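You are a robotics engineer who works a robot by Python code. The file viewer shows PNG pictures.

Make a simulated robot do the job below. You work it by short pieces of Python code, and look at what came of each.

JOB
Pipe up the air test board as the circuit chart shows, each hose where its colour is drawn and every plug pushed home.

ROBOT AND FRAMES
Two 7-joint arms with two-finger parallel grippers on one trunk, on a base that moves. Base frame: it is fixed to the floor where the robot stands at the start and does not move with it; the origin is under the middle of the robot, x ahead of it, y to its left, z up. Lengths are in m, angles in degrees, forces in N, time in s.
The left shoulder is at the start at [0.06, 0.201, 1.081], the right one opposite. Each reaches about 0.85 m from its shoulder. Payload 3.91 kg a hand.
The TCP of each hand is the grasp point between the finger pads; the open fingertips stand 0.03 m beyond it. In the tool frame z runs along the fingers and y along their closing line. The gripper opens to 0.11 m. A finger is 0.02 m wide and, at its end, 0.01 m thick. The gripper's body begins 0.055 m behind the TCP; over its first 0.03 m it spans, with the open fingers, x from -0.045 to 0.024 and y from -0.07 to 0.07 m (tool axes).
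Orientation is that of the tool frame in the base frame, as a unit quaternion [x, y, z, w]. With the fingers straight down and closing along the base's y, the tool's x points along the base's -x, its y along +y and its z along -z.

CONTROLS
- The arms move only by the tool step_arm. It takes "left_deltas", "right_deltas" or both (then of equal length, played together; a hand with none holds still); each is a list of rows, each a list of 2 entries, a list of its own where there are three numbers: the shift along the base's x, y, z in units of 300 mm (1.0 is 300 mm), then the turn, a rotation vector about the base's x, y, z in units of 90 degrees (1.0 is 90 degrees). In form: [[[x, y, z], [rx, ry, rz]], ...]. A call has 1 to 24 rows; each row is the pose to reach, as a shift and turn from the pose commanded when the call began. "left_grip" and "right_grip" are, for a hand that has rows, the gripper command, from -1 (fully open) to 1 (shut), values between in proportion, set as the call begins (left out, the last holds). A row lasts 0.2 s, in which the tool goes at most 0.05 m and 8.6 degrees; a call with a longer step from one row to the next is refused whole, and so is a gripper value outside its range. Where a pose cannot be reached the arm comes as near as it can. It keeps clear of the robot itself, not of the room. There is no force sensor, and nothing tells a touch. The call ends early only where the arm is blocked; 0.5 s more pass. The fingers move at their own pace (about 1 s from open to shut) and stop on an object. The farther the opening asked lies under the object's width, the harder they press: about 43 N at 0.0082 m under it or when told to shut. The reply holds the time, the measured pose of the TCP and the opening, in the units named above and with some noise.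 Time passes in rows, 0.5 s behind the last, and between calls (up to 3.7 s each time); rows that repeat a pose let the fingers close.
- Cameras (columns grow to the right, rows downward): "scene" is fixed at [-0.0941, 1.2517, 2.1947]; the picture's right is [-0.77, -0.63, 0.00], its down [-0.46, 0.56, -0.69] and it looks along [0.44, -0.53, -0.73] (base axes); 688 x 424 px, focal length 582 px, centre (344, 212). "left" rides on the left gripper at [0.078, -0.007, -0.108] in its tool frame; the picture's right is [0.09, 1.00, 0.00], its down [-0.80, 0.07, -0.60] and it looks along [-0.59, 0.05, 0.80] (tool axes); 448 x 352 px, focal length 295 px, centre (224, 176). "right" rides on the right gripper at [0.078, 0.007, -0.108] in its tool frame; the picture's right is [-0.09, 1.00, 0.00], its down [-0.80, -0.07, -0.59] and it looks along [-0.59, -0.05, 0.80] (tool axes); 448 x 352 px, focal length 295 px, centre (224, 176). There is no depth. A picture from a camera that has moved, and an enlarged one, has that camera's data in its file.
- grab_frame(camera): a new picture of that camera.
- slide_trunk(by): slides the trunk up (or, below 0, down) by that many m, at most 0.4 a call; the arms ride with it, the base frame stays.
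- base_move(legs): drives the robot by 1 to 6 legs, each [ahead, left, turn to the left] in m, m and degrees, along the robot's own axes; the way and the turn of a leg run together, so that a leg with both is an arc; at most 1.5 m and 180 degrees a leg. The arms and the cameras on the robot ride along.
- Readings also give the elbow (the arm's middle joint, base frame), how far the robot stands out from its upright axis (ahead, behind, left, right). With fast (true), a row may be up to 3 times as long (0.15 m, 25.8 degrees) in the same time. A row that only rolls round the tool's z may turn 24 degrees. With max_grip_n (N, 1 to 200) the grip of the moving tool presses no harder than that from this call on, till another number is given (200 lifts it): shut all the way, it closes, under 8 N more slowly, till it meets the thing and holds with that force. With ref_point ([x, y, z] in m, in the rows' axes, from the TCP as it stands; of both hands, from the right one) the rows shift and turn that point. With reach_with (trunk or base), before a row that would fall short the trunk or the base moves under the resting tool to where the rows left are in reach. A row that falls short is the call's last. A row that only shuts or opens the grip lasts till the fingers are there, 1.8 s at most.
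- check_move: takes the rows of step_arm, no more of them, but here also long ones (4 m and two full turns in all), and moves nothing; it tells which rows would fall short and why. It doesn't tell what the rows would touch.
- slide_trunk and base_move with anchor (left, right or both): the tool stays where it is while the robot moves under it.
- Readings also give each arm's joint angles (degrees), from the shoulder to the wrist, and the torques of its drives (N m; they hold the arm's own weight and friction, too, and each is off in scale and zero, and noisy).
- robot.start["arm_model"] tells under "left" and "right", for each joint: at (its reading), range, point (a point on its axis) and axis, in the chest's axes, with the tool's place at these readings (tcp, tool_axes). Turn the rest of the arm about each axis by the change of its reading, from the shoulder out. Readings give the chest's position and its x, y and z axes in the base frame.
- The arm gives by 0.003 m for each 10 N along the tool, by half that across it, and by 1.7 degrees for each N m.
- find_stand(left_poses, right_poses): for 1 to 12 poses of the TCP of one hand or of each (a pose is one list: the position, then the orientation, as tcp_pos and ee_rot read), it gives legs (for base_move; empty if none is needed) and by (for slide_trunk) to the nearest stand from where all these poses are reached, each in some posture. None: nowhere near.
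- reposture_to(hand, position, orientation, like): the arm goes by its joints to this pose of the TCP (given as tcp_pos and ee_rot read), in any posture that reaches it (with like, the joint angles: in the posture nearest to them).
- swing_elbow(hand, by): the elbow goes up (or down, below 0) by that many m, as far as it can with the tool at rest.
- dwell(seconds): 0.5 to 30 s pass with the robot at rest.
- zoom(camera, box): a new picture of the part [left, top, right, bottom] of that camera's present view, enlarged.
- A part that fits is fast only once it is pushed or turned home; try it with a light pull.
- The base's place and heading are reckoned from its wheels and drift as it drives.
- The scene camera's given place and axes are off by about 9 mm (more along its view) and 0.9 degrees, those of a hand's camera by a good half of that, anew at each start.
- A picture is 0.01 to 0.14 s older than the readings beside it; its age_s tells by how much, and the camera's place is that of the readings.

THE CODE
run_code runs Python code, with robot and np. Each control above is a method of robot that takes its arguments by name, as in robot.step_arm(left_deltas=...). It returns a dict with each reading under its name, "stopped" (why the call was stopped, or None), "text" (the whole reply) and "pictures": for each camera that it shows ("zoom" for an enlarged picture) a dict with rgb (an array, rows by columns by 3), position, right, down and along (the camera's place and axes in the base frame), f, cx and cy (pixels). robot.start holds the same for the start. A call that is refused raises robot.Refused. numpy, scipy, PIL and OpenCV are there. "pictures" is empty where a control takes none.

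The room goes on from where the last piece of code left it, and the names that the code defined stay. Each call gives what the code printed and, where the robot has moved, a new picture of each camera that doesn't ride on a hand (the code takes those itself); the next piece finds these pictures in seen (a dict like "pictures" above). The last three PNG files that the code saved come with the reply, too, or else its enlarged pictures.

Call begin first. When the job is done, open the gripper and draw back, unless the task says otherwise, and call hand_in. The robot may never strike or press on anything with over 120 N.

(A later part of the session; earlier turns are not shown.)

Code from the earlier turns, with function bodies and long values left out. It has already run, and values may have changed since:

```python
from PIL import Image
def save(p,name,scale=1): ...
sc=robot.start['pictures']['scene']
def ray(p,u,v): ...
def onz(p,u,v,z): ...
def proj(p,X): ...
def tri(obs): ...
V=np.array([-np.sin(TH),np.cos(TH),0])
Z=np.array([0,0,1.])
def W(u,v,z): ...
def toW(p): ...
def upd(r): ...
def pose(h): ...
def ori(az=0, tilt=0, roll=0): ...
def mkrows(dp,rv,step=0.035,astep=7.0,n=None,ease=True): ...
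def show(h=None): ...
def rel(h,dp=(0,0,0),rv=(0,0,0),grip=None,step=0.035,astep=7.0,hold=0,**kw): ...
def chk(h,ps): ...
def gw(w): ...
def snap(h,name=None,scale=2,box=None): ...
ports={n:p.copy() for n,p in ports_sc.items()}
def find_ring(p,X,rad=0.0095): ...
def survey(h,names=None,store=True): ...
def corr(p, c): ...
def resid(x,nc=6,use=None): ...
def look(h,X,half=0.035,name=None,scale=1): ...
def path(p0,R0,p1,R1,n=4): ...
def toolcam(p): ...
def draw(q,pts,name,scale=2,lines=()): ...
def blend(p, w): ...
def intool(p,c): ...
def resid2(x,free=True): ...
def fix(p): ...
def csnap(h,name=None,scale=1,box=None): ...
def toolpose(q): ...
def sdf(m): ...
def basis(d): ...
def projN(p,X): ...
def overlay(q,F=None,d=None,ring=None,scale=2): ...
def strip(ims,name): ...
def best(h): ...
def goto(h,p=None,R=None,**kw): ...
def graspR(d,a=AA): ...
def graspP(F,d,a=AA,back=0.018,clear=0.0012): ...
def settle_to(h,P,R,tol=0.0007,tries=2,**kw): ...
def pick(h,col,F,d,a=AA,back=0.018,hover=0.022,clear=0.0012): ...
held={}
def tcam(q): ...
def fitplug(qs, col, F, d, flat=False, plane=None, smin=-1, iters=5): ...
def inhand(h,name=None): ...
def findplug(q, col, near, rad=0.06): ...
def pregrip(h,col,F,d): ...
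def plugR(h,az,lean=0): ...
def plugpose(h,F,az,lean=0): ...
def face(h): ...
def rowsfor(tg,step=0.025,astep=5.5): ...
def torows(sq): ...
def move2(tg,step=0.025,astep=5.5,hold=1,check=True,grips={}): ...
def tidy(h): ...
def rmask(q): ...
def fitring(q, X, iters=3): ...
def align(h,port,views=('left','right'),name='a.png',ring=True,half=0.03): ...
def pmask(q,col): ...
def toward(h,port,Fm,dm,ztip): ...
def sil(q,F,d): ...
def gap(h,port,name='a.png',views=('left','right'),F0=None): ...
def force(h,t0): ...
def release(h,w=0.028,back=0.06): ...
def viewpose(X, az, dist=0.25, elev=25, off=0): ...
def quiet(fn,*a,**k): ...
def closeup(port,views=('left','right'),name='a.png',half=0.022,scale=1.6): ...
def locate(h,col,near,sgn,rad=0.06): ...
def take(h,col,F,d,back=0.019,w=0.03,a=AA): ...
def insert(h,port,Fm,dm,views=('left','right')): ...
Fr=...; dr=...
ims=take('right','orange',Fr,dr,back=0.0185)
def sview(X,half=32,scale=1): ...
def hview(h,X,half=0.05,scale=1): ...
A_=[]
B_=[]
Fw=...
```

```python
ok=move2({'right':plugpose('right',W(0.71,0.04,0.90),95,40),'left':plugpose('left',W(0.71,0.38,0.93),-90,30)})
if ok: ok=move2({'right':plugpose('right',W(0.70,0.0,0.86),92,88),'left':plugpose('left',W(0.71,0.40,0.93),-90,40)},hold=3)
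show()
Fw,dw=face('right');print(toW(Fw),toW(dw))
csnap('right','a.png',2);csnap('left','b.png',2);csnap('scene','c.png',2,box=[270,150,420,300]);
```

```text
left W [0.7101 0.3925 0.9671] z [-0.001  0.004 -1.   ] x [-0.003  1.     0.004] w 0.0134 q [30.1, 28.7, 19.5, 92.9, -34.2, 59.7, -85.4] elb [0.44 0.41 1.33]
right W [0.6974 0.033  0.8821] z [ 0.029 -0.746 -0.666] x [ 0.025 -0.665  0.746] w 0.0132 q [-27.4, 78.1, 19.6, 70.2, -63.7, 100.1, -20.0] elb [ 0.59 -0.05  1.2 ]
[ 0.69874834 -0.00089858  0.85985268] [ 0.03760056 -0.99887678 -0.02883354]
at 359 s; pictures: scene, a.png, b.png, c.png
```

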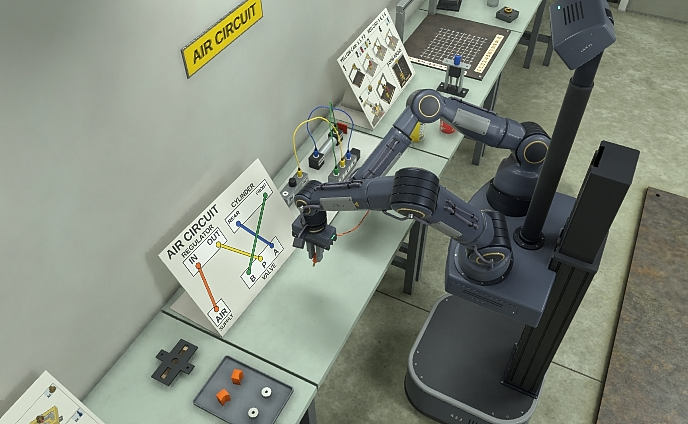

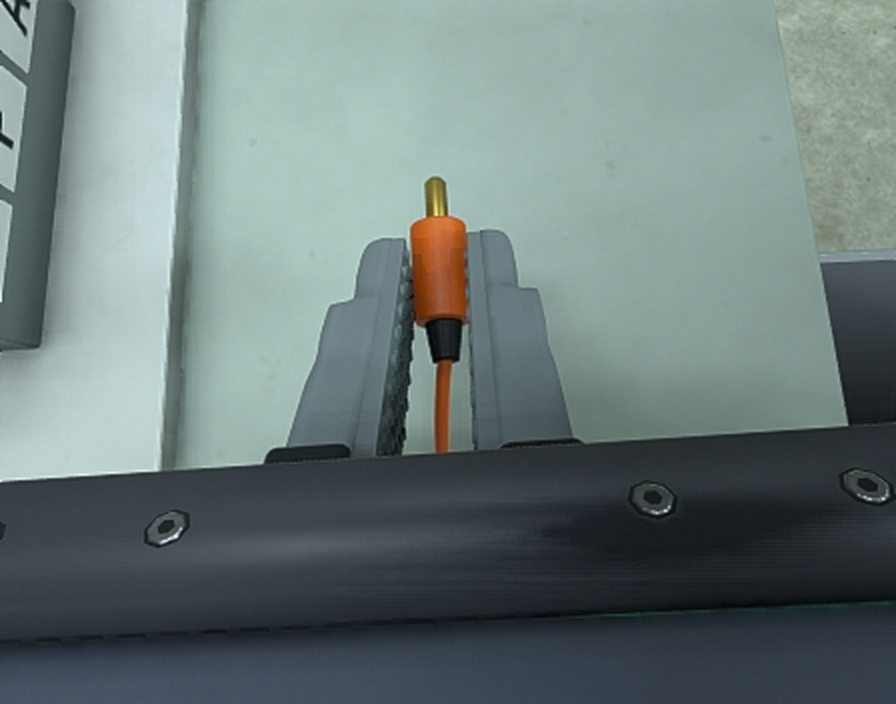

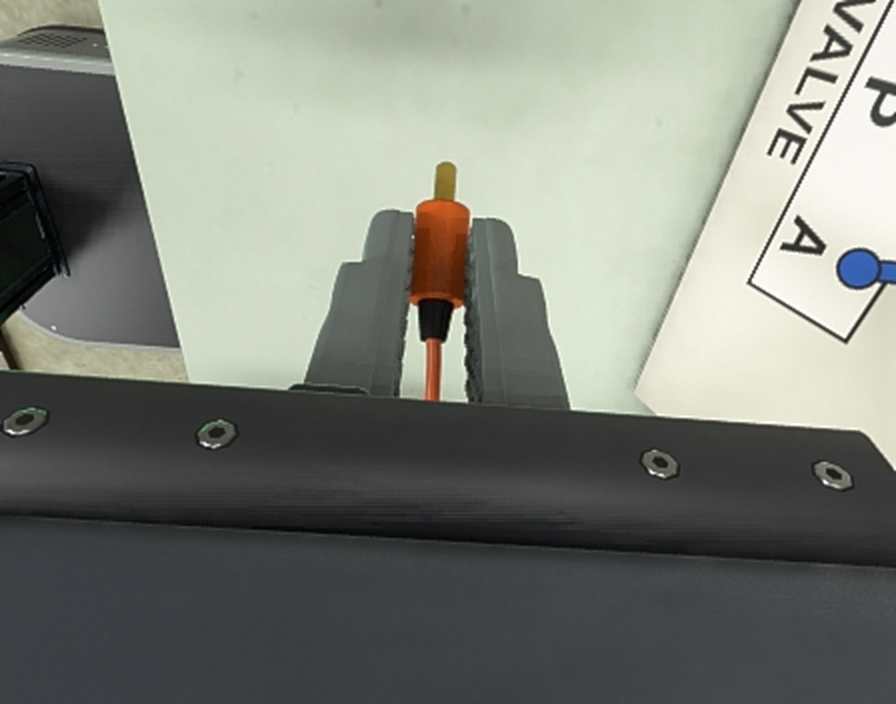

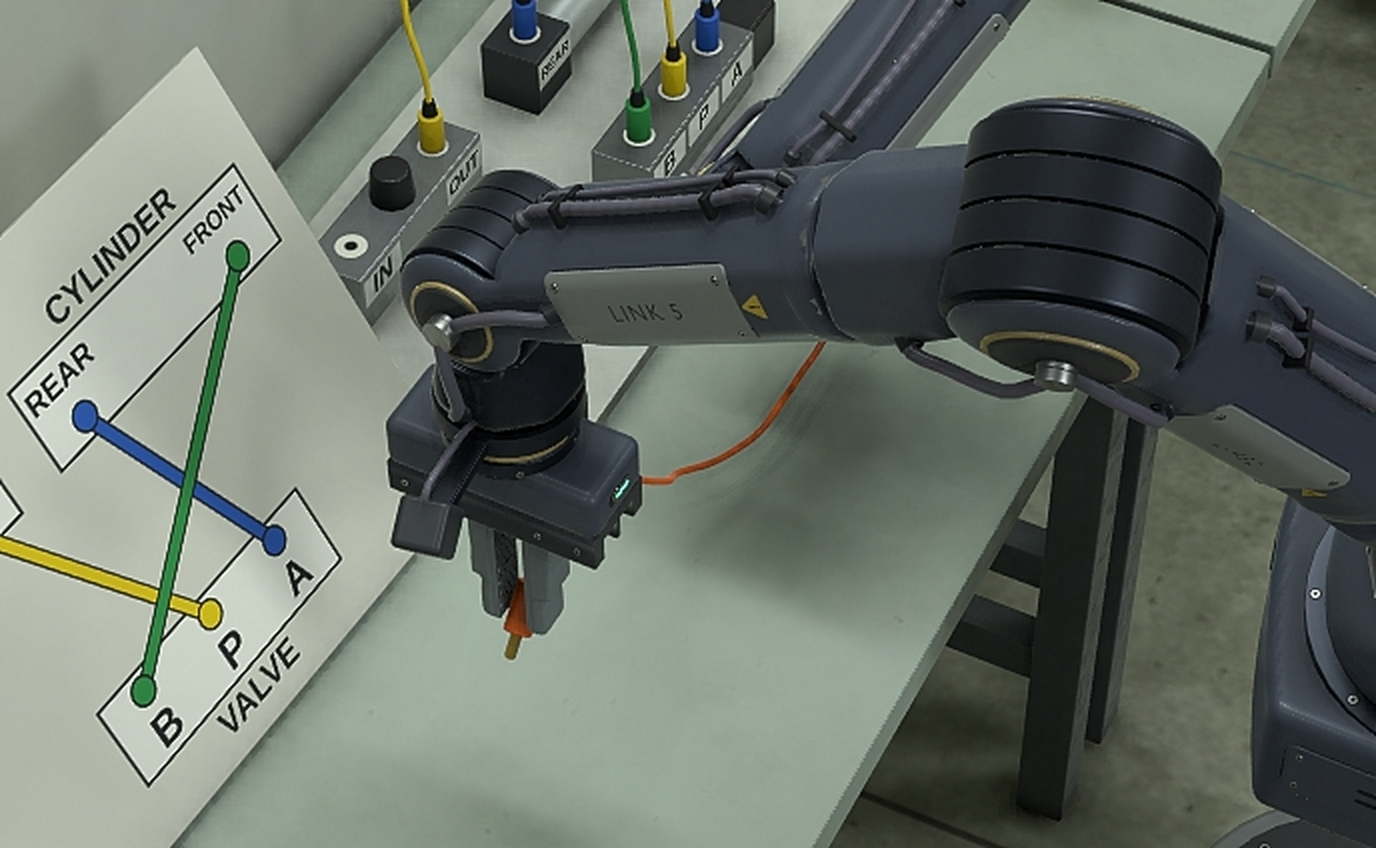

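```python
upd(robot.dwell(seconds=2))
B_=[hview('right',face('right')[0]-0.025*face('right')[1],0.04)]
for lean,v,z in ((65,0.02,0.87),(40,0.04,0.89),(15,0.06,0.91)):
    ok=move2({'right':plugpose('right',W(0.70,v,z),92,lean)},astep=4,hold=2)
    Fw,dw=face('right');B_.append(hview('right',Fw-0.025*dw,0.04))
strip(B_,'a.png');show();csnap('scene','c.png',1,box=[270,130,420,280]);
```

```text
left W [0.7102 0.3921 0.9672] z [-0.003  0.003 -1.   ] x [-0.003  1.     0.003] w 0.0134 q [30.1, 28.6, 19.6, 92.8, -34.1, 59.9, -85.5] elb [0.44 0.41 1.33]
right W [0.699  0.0473 0.9485] z [-0.014  0.425 -0.905] x [ 0.033 -0.904 -0.425] w 0.0132 q [15.0, 55.2, 51.0, 98.5, -48.2, 49.5, -36.6] elb [ 0.57 -0.3   1.24]
at 367 s; pictures: scene, a.png, c.png
```

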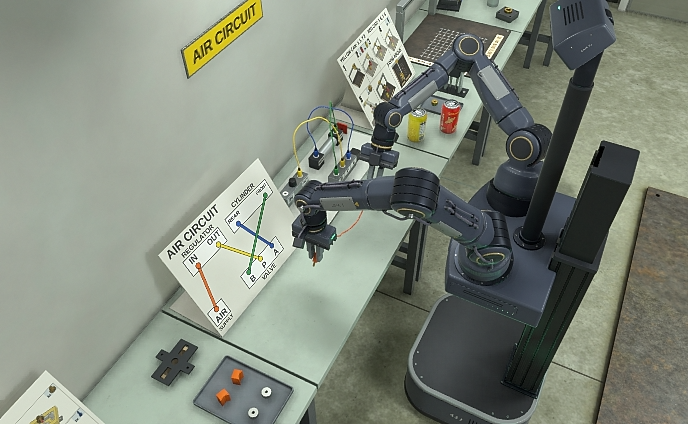

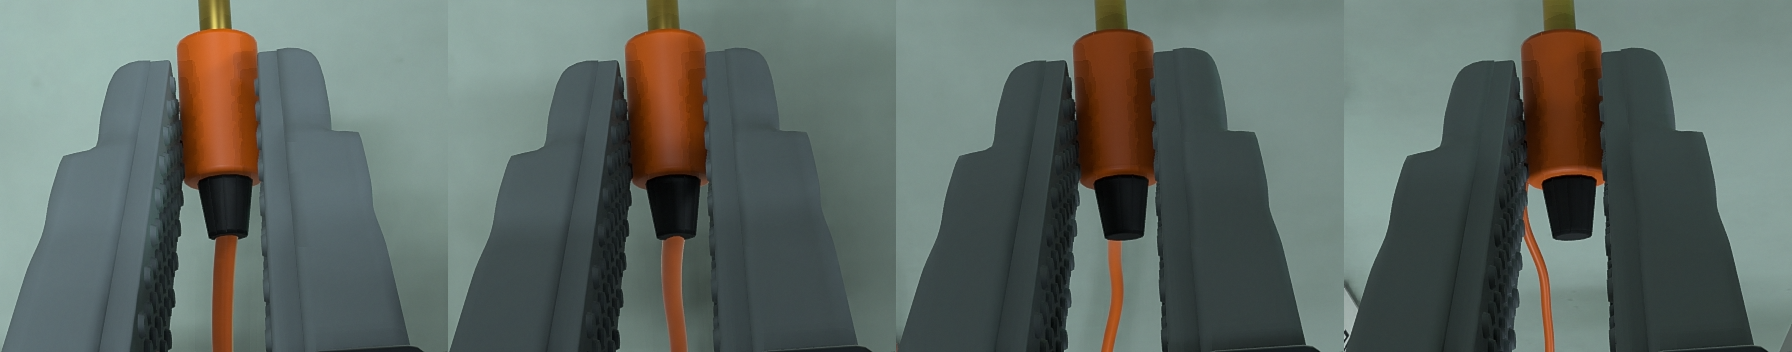

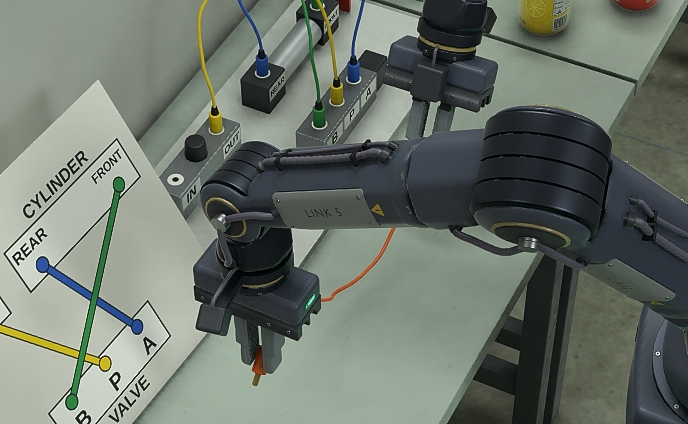

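```python
A_=[];B_=[]
for azr,azl in ((50,-55),(10,-40),(0,-10),(-15,15)):
    ok=move2({'right':plugpose('right',W(0.71,0.05,0.93),azr,0),'left':plugpose('left',W(0.71,0.33,0.93),azl,0)},astep=5,hold=3)
    if not ok: break
    Fw,dw=face('right');A_.append(sview(Fw+0.03*Z+0.08*V,45,0.65));B_.append(hview('right',Fw+0.025*Z))
strip(A_,'a.png');strip(B_,'b.png');show()
```

```text
left W [0.6897 0.3252 0.9629] z [ 0.619  0.169 -0.767] x [-0.741 -0.197 -0.642] w 0.0134 q [16.8, 17.5, 9.5, 130.8, 57.6, -25.7, -65.4] elb [0.4  0.37 1.37]
right W [0.6895 0.0565 0.9649] z [ 0.619 -0.162 -0.769] x [-0.743  0.196 -0.64 ] w 0.0132 q [-86.2, 64.6, -56.4, 110.7, 1.8, 17.7, 60.1] elb [0.32 0.07 1.32]
at 377 s; pictures: scene, a.png, b.png
```

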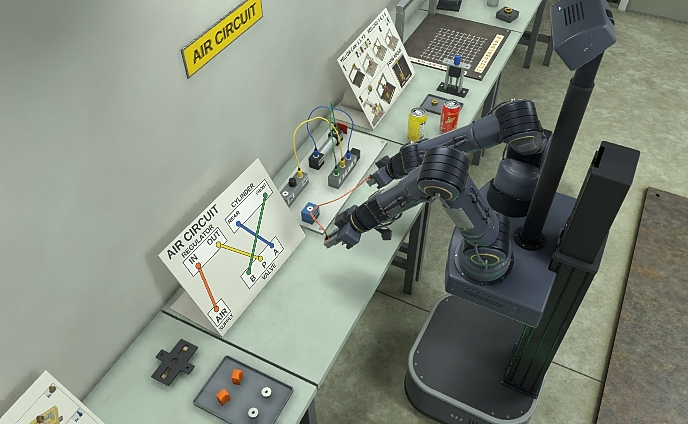

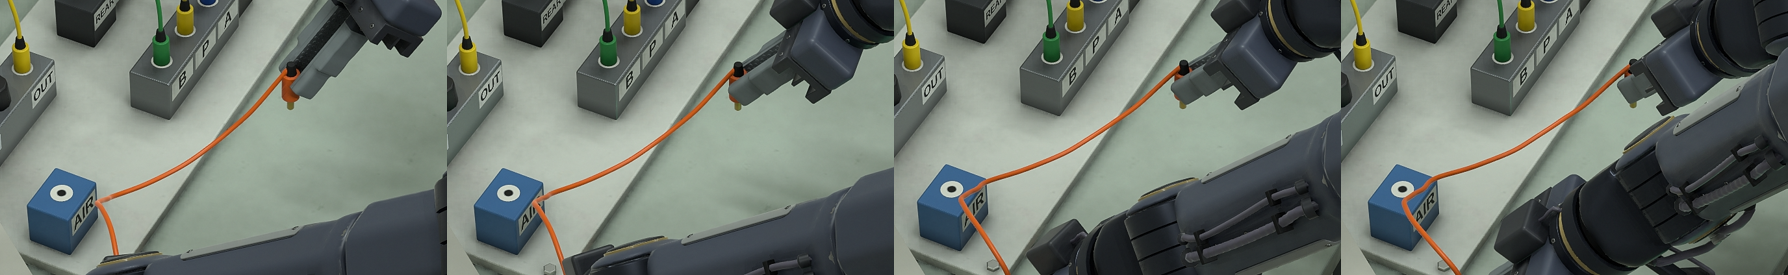

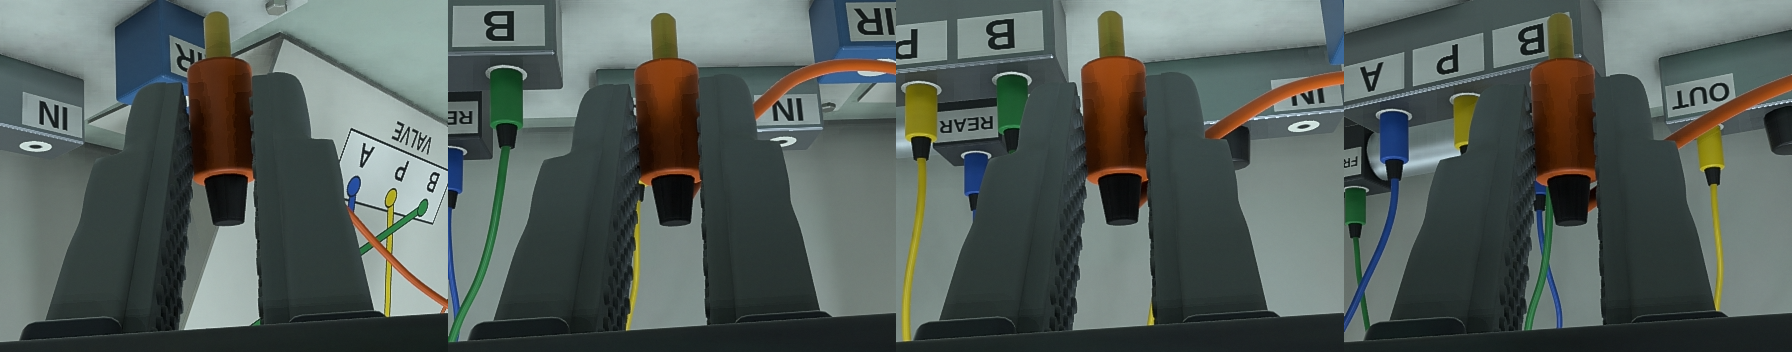

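```python
A_=[];B_=[]
for azr,azl in ((50,-50),(100,-100),(125,-130),(145,-155)):
    ok=move2({'right':plugpose('right',W(0.66,0.05,0.94),azr,0),'left':plugpose('left',W(0.66,0.33,0.94),azl,0)},astep=5,hold=3)
    if not ok: break
    show()
    Fw,dw=face('right');A_.append(sview(Fw+0.03*Z+0.08*V,45,0.65));B_.append(hview('right',Fw+0.025*Z))
strip(A_,'a.png');strip(B_,'b.png')
```

```text
left W [0.6474 0.3449 0.9734] z [ 0.412 -0.492 -0.767] x [-0.495  0.586 -0.642] w 0.0134 q [82.3, 24.3, 58.2, 116.7, 3.0, 33.8, -86.1] elb [0.32 0.47 1.32]
right W [0.646  0.0339 0.9729] z [ 0.424  0.488 -0.763] x [-0.493 -0.583 -0.646] w 0.0132 q [-37.3, 28.9, -15.8, 128.5, -59.4, -8.9, 31.8] elb [ 0.43 -0.18  1.39]
left W [0.6642 0.3466 0.973 ] z [-0.11  -0.634 -0.765] x [ 0.134  0.754 -0.643] w 0.0134 q [64.3, 41.7, 54.8, 90.3, -16.3, 75.4, -107.1] elb [0.4  0.51 1.25]
right W [0.6622 0.0289 0.9785] z [-0.119  0.631 -0.766] x [ 0.132 -0.755 -0.642] w 0.0132 q [33.8, 62.8, 70.6, 105.0, -47.5, 53.7, -47.1] elb [ 0.55 -0.38  1.17]
left W [0.6729 0.3454 0.9735] z [-0.416 -0.492 -0.765] x [ 0.492  0.585 -0.645] w 0.0134 q [51.7, 49.8, 53.3, 77.8, -26.9, 96.0, -123.2] elb [0.46 0.5  1.22]
right W [0.6745 0.0319 0.9742] z [-0.369  0.527 -0.765] x [ 0.44  -0.626 -0.644] w 0.0132 q [26.8, 71.1, 71.8, 89.9, -43.4, 74.9, -71.7] elb [ 0.58 -0.34  1.13]
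left W [0.6759 0.3379 0.9731] z [-0.585 -0.269 -0.765] x [ 0.693  0.324 -0.644] w 0.0134 q [42.5, 54.0, 52.5, 73.0, -36.8, 107.7, -138.2] elb [0.5  0.48 1.2 ]
right W [0.6769 0.0366 0.9751] z [-0.53   0.369 -0.764] x [ 0.623 -0.441 -0.646] w 0.0132 q [18.9, 75.9, 71.9, 78.5, -43.2, 91.0, -87.4] elb [ 0.61 -0.3   1.12]
at 387 s; pictures: scene, a.png, b.png
```

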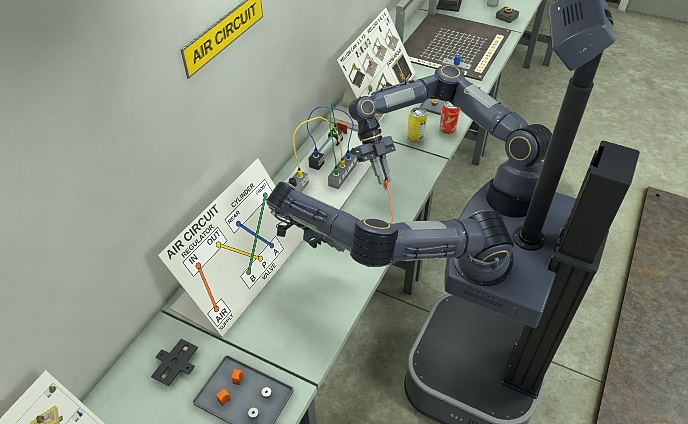

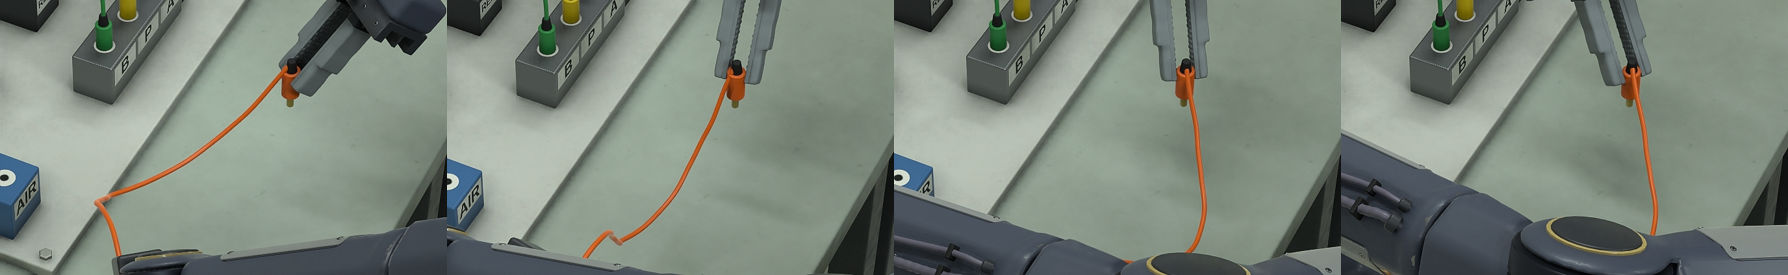

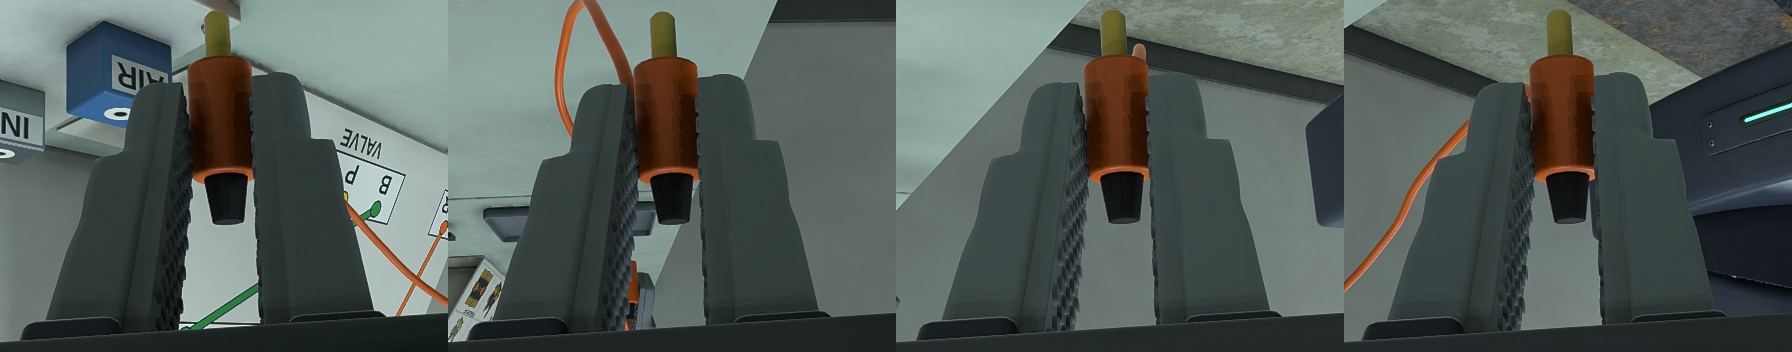

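```python
ok=move2({'right':plugpose('right',W(0.68,0.05,0.94),95,0),'left':plugpose('left',W(0.67,0.33,0.95),-95,0)})
if ok: ok=move2({'right':plugpose('right',W(0.74,0.08,0.94),40,0),'left':plugpose('left',W(0.68,0.34,1.03),-55,0)})
if ok: ok=move2({'right':plugpose('right',W(0.82,0.135,0.94),8,0),'left':plugpose('left',W(0.70,0.36,1.06),-50,10)})
show();csnap('scene','b.png',2,box=[250,100,420,270]);csnap('left','a.png',2);
```

```text
left W [0.6908 0.3698 1.0951] z [ 0.321 -0.379 -0.868] x [-0.56   0.663 -0.497] w 0.0134 q [69.9, 13.5, 56.4, 96.1, -3.2, 58.9, -68.0] elb [0.33 0.41 1.37]
right W [0.7982 0.1324 0.9752] z [ 0.635  0.097 -0.766] x [-0.759 -0.104 -0.642] w 0.0131 q [-25.3, 55.3, 18.4, 88.6, -87.3, 43.7, 89.1] elb [ 0.55 -0.13  1.3 ]
at 396 s; pictures: scene, b.png, a.png
```

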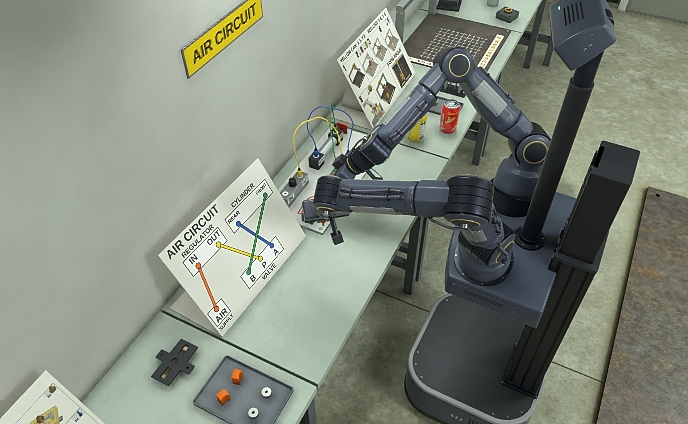

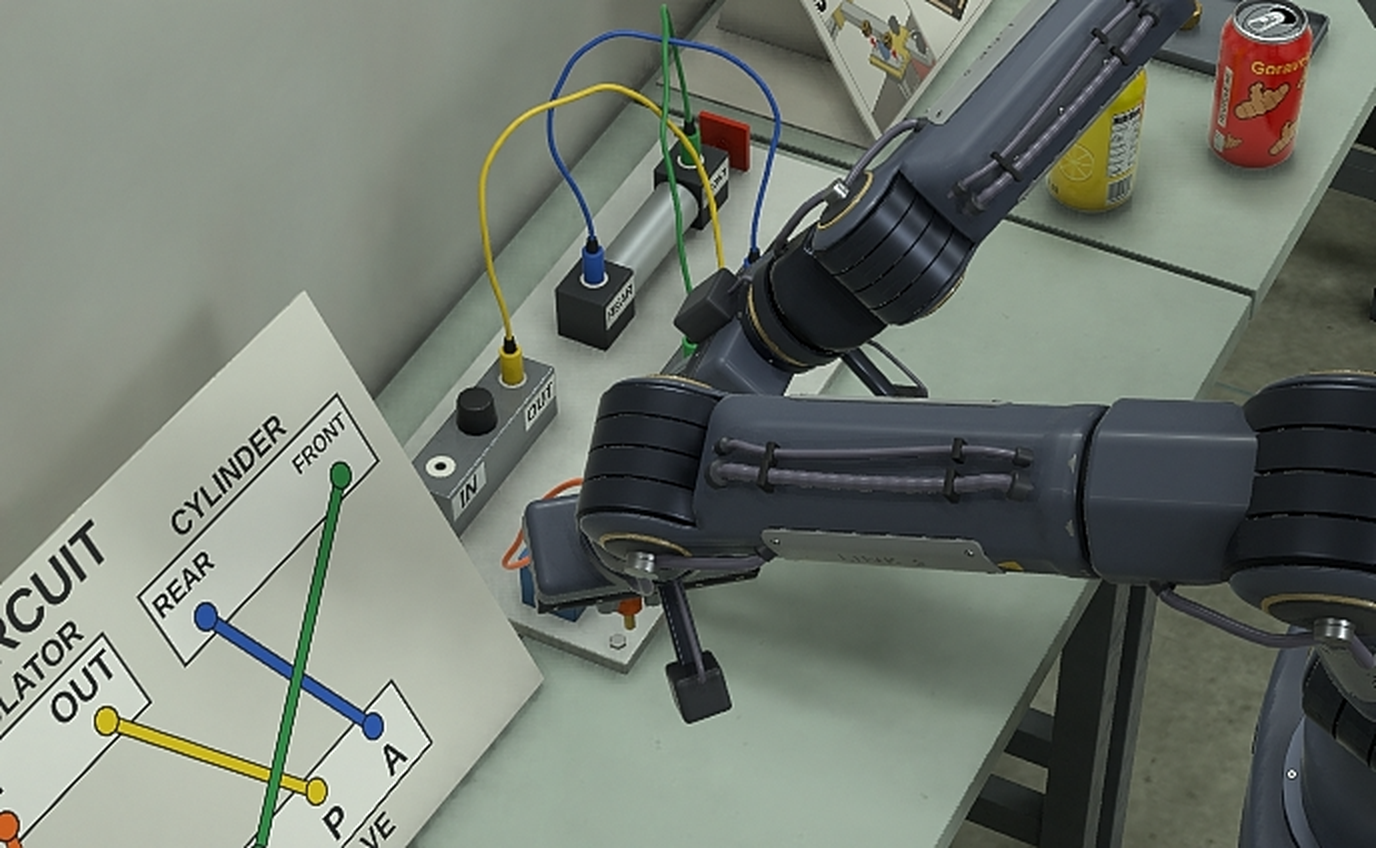

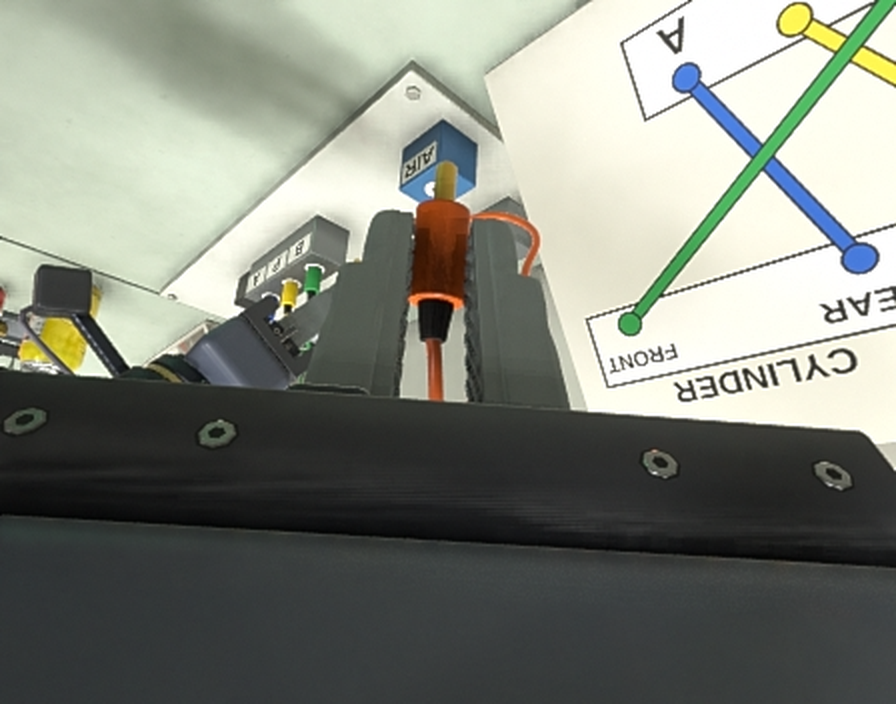

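```python
ok=move2({'right':plugpose('right',W(0.89,0.145,0.94),6,0),'left':plugpose('left',W(0.735,0.30,0.97),-58,0)})
if ok: ok=move2({'right':plugpose('right',ports['IN']+0.065*Z,6,0),'left':plugpose('left',W(0.74,0.28,0.93),-58,0)},step=0.015)
show();csnap('scene','b.png',2,box=[250,120,390,260]);csnap('left','c.png',2);csnap('right','a.png',2);
```

```text
left W [0.7314 0.2961 0.9626] z [ 0.343 -0.547 -0.764] x [-0.404  0.648 -0.645] w 0.0134 q [59.2, 35.9, 49.9, 103.9, -10.7, 36.1, -72.9] elb [0.4  0.49 1.28]
right W [0.9445 0.1482 0.9543] z [ 0.643  0.065 -0.763] x [-0.759 -0.077 -0.646] w 0.0131 q [-22.1, 75.7, 21.0, 47.6, -74.9, 46.5, 59.0] elb [ 0.6  -0.08  1.2 ]
at 399 s; pictures: scene, b.png, c.png, a.png
```

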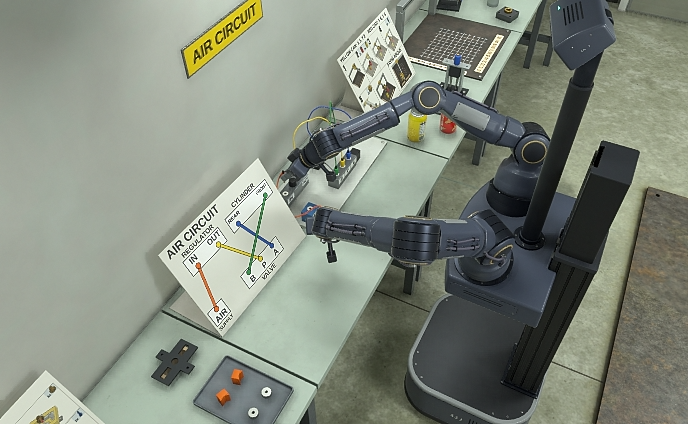

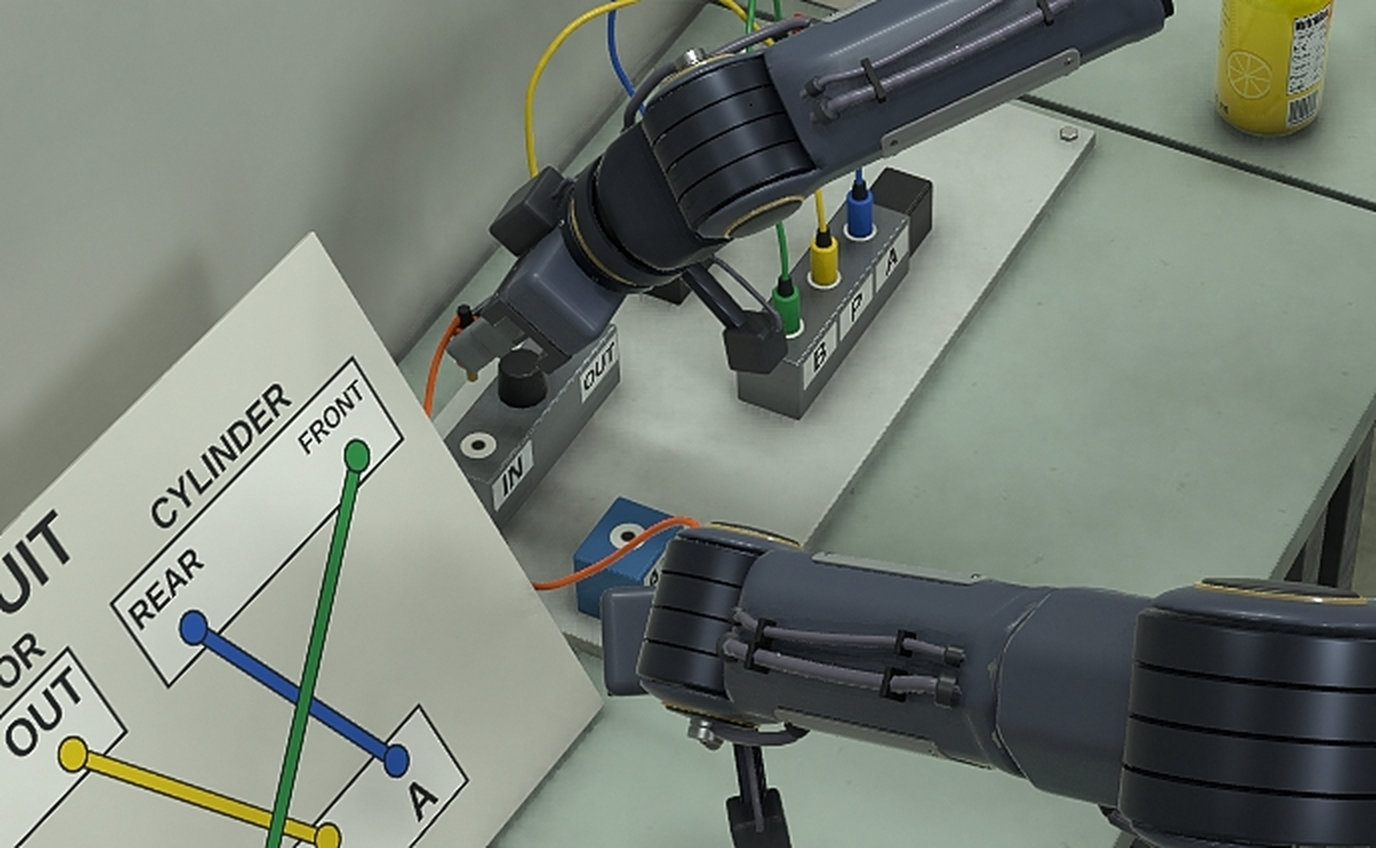

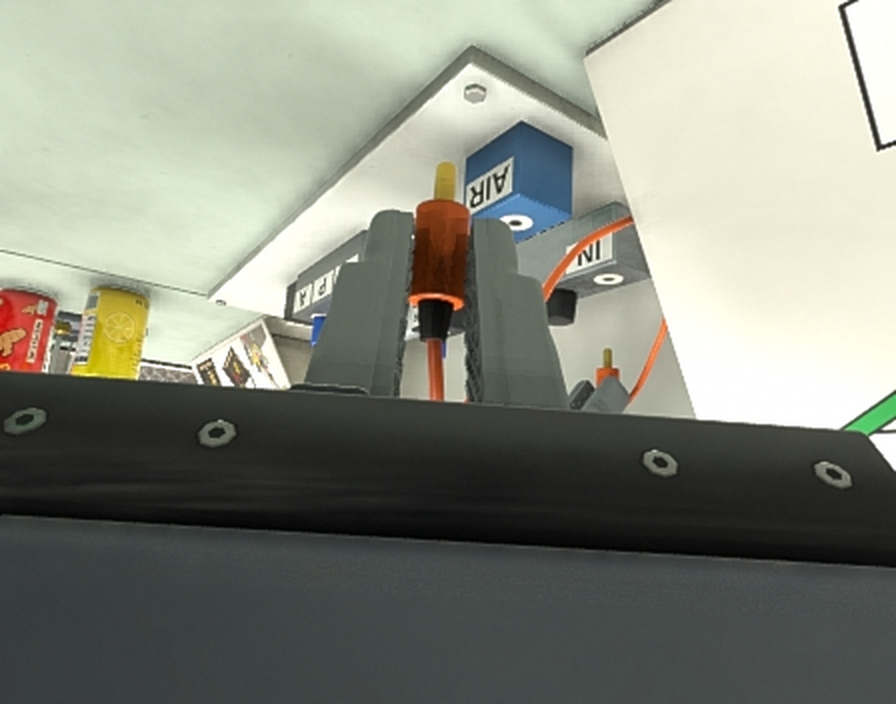

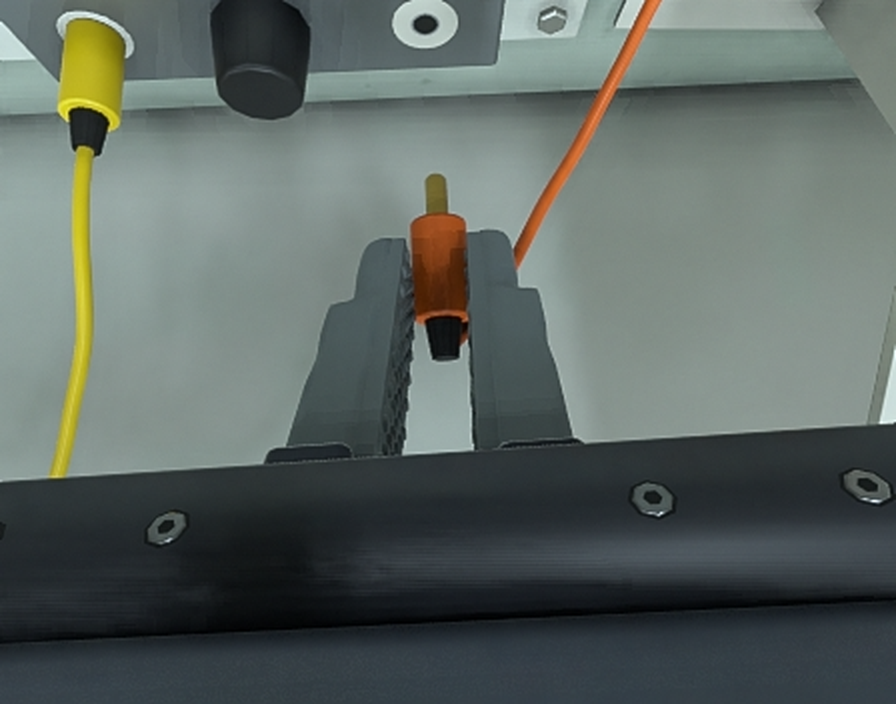

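```python
ok=move2({'left':plugpose('left',W(0.70,0.305,0.97),-56,0)},step=0.015)
if ok: ok=move2({'right':plugpose('right',ports['IN']+0.028*Z,6,0)},step=0.012)
show();csnap('left','c.png',2);csnap('right','b.png',2)
Fm,dm,qs=align('right','IN',half=0.04)
```

```text
left W [0.6899 0.3199 1.004 ] z [ 0.352 -0.529 -0.772] x [-0.429  0.642 -0.635] w 0.0134 q [71.6, 26.2, 58.0, 108.8, -3.5, 40.7, -77.5] elb [0.35 0.47 1.32]
right W [0.9435 0.1489 0.9202] z [ 0.638  0.065 -0.768] x [-0.763 -0.081 -0.641] w 0.0131 q [-21.0, 78.9, 21.1, 47.6, -78.1, 44.6, 61.5] elb [ 0.61 -0.08  1.18]
left ring shift [2.21 0.59] 1.0 0.04
right ring shift [-0.57  0.08] 1.0 0.06
face-port [-1.79  0.89 28.05] tip-port [-1.99  0.74 14.06] dir [-0.014 -0.011 -1.   ] fit 0.49 | model face [-0.35  0.42 28.49] [-0.003 -0.003 -1.   ]
at 402 s; pictures: scene, c.png, b.png, a.png
```

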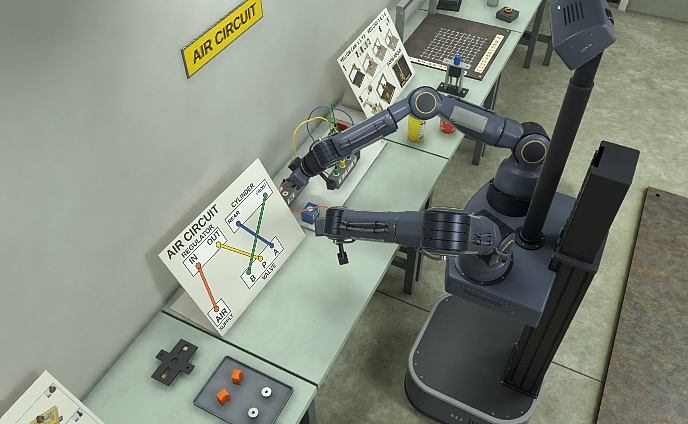

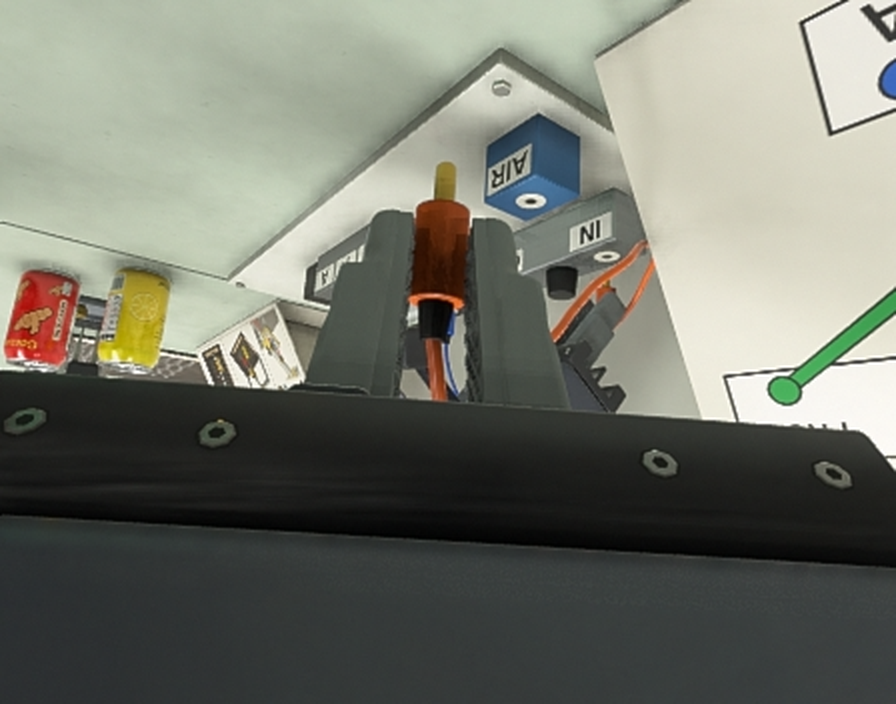

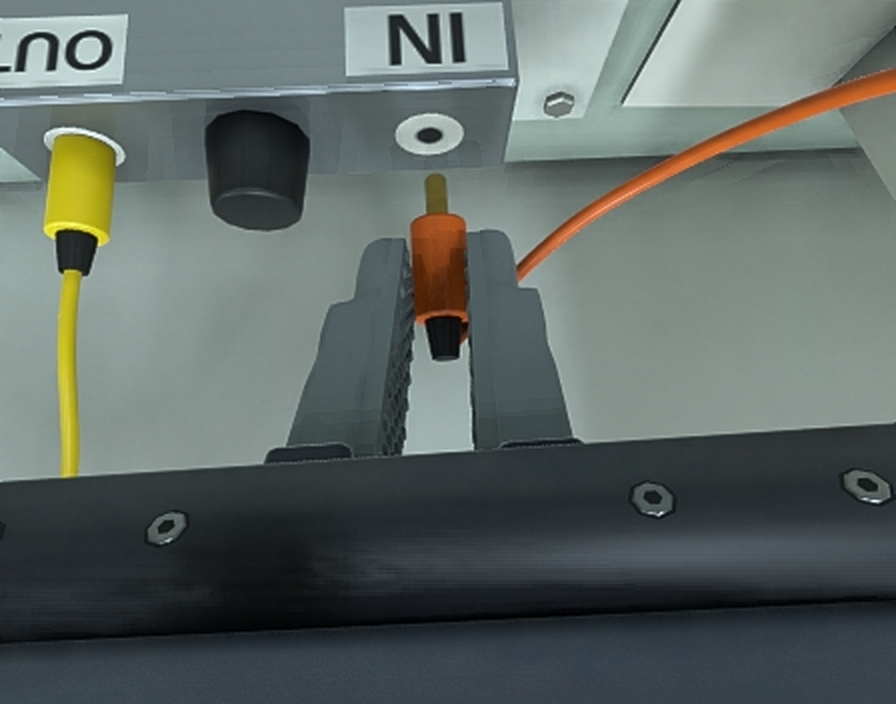

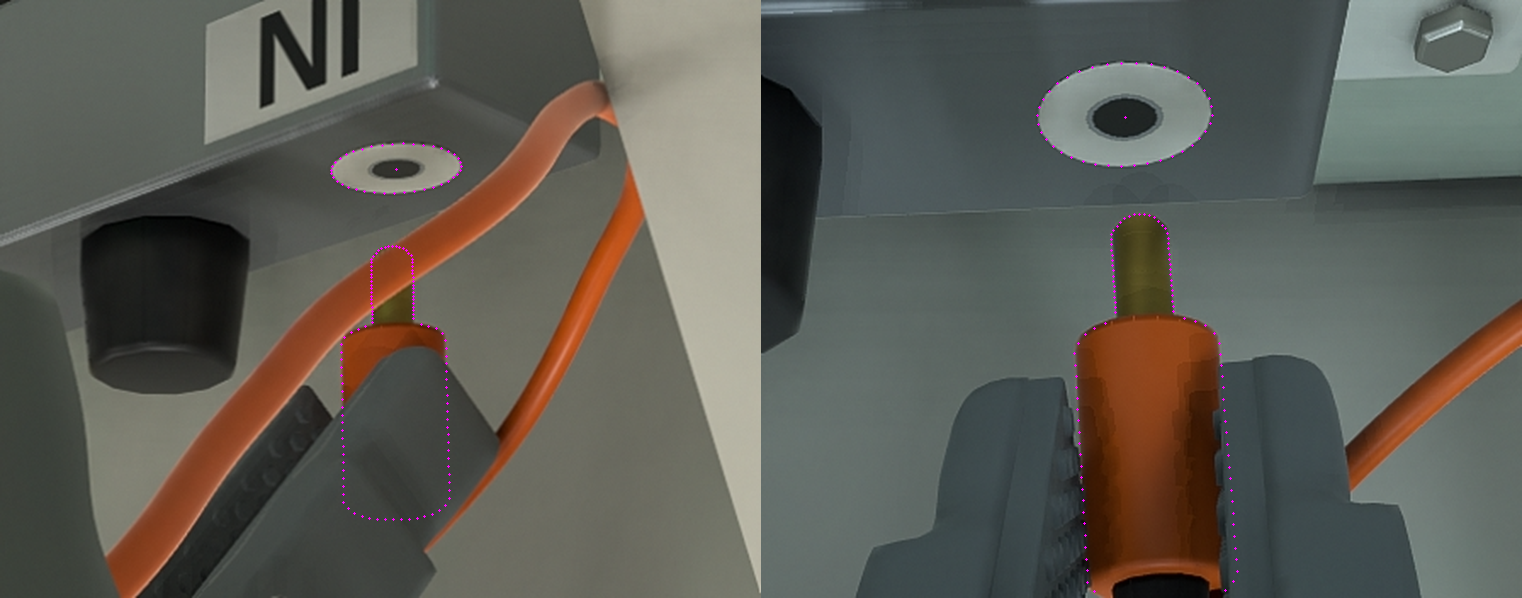

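```python
rel('left',W(-0.015,0.0,0.015),step=0.01,hold=1)
rel('right',W(0.0012,-0.0008,-0.010),step=0.004,hold=2)
Fm,dm,qs=align('right','IN',half=0.035)
```

```text
left ring shift [0.9  0.33] 0.79 0.06
right ring shift [-0.16  1.57] 0.67 0.07
face-port [ 0.17 -0.36 17.87] tip-port [ 0.16 -0.53  3.87] dir [-0.    -0.012 -1.   ] fit 0.65 | model face [ 2.   -0.51 19.75] [-0.002 -0.004 -1.   ]
at 404 s; pictures: scene, a.png
```

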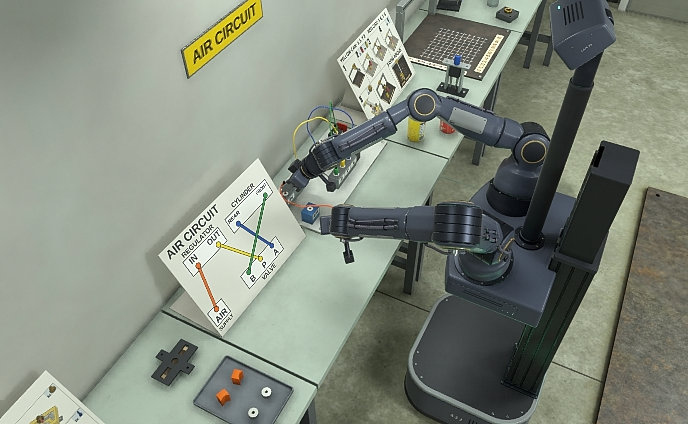

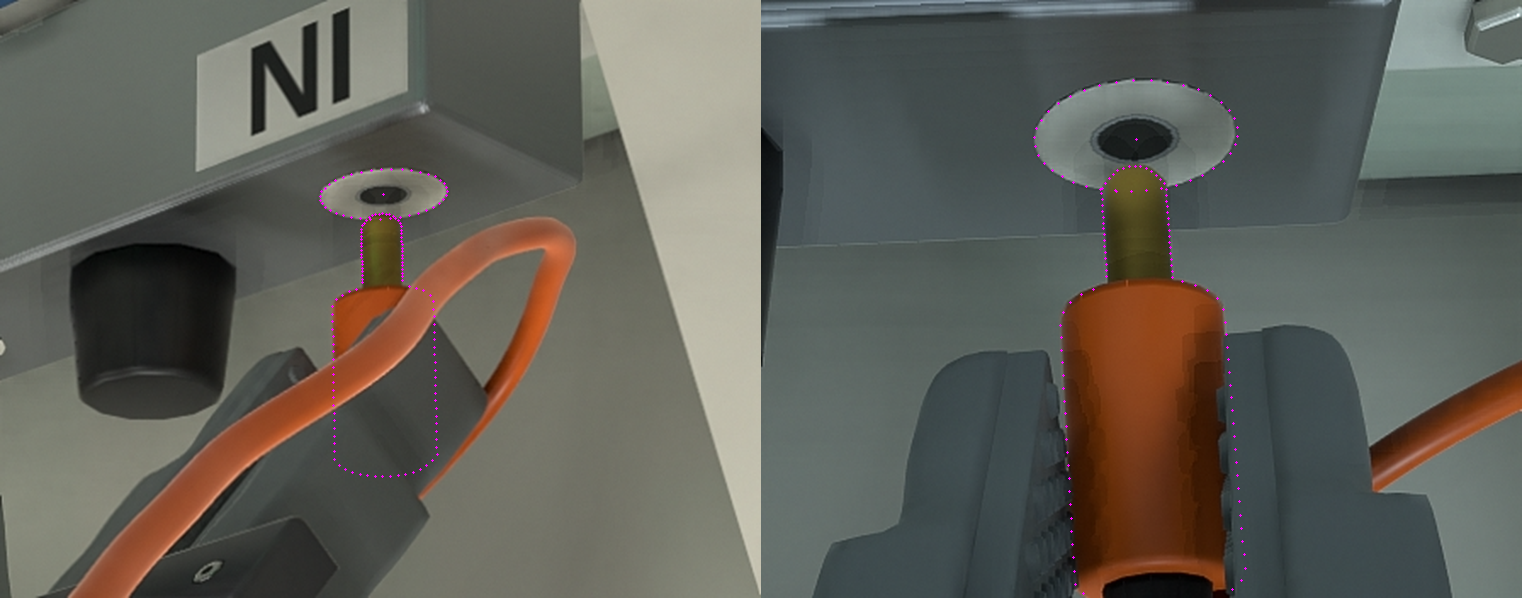

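```python
print(insert('right','IN',Fm,dm))
```

```text
hover tip [-0.8 -0.2  2.8] [ 0.006 -0.007 -1.   ]
hover tip [-0.2  0.3  2.9] [ 0.002 -0.01  -1.   ]
cmd 8.0 arm 9.1 F [-1.6  0.2  4.1]
cmd 4.5 arm 5.8 F [1.7 1.8 2.4]
cmd 1.0 arm 4.8 F [-1.8 -0.3  7.3]
cmd -2.5 arm 4.7 F [-1.  -0.4 10.1]
cmd -6.0 arm 0.1 F [-0.2 -0.2  9.1]
cmd -8.5 arm -0.3 F [ 1.2  0.6 11.3]
cmd 2.0 arm -0.1 F [-0.8 -1.3 -4.4]
True
at 412 s; pictures: scene, a.png
```

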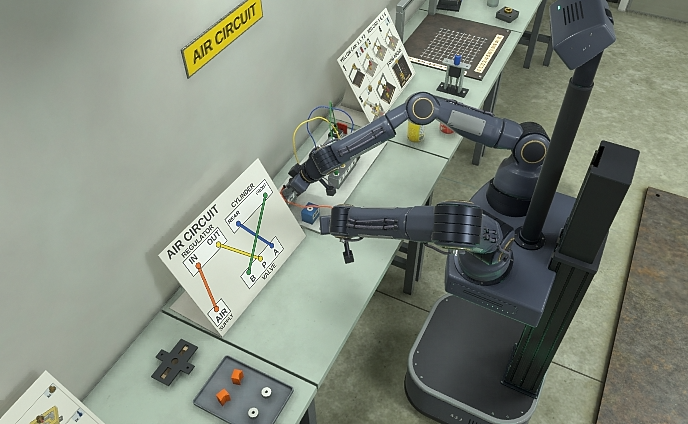

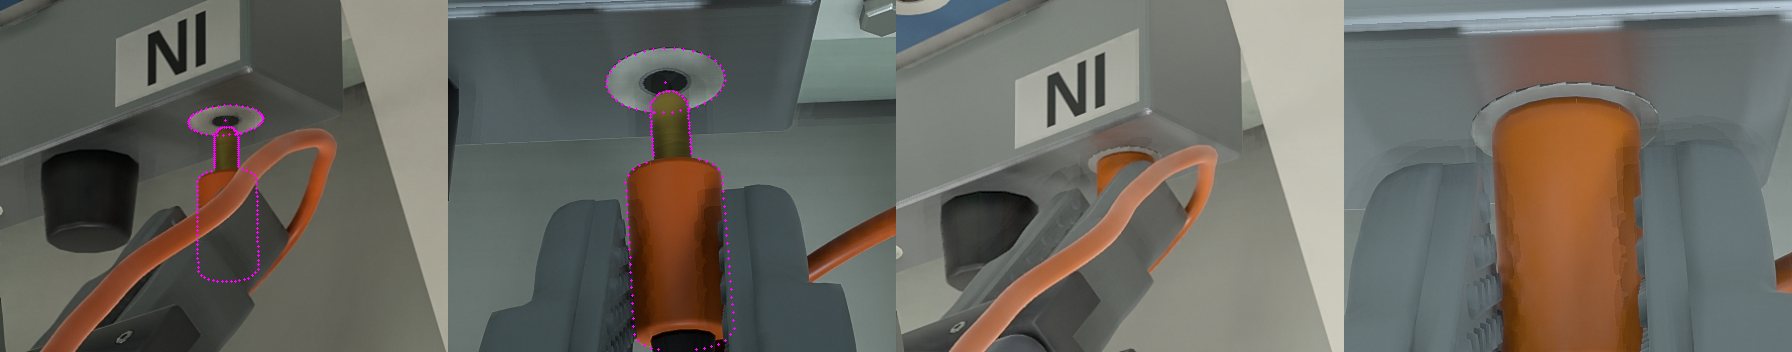

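```python
rel('right',grip=gw(0.022),hold=3)
hd=W(np.cos(np.radians(6)),np.sin(np.radians(6)),0)
rel('right',-0.03*hd+0.012*Z,step=0.006);closeup('IN',name='c.png',scale=1.2)
rel('right',W(-0.11,-0.018,0.04),step=0.015,hold=1);held['right']=None
ok=move2({'right':(W(0.745,0.05,0.99),ori(30,38))},grips={'right':gw(0.07)})
show();csnap('scene','b.png',2,box=[250,110,400,260]);csnap('right','a.png',2);
```

```text
left W [0.6735 0.3185 1.0176] z [ 0.35  -0.531 -0.771] x [-0.428  0.641 -0.636] w 0.0134 q [76.6, 22.5, 61.7, 110.8, 0.0, 42.4, -79.8] elb [0.33 0.46 1.33]
right W [0.7435 0.0504 0.9911] z [ 0.528  0.306 -0.792] x [-0.687 -0.396 -0.61 ] w 0.0695 q [-11.7, 38.0, 19.8, 109.3, -83.3, 23.7, 64.4] elb [ 0.5  -0.22  1.34]
at 418 s; pictures: scene, c.png, b.png, a.png
```

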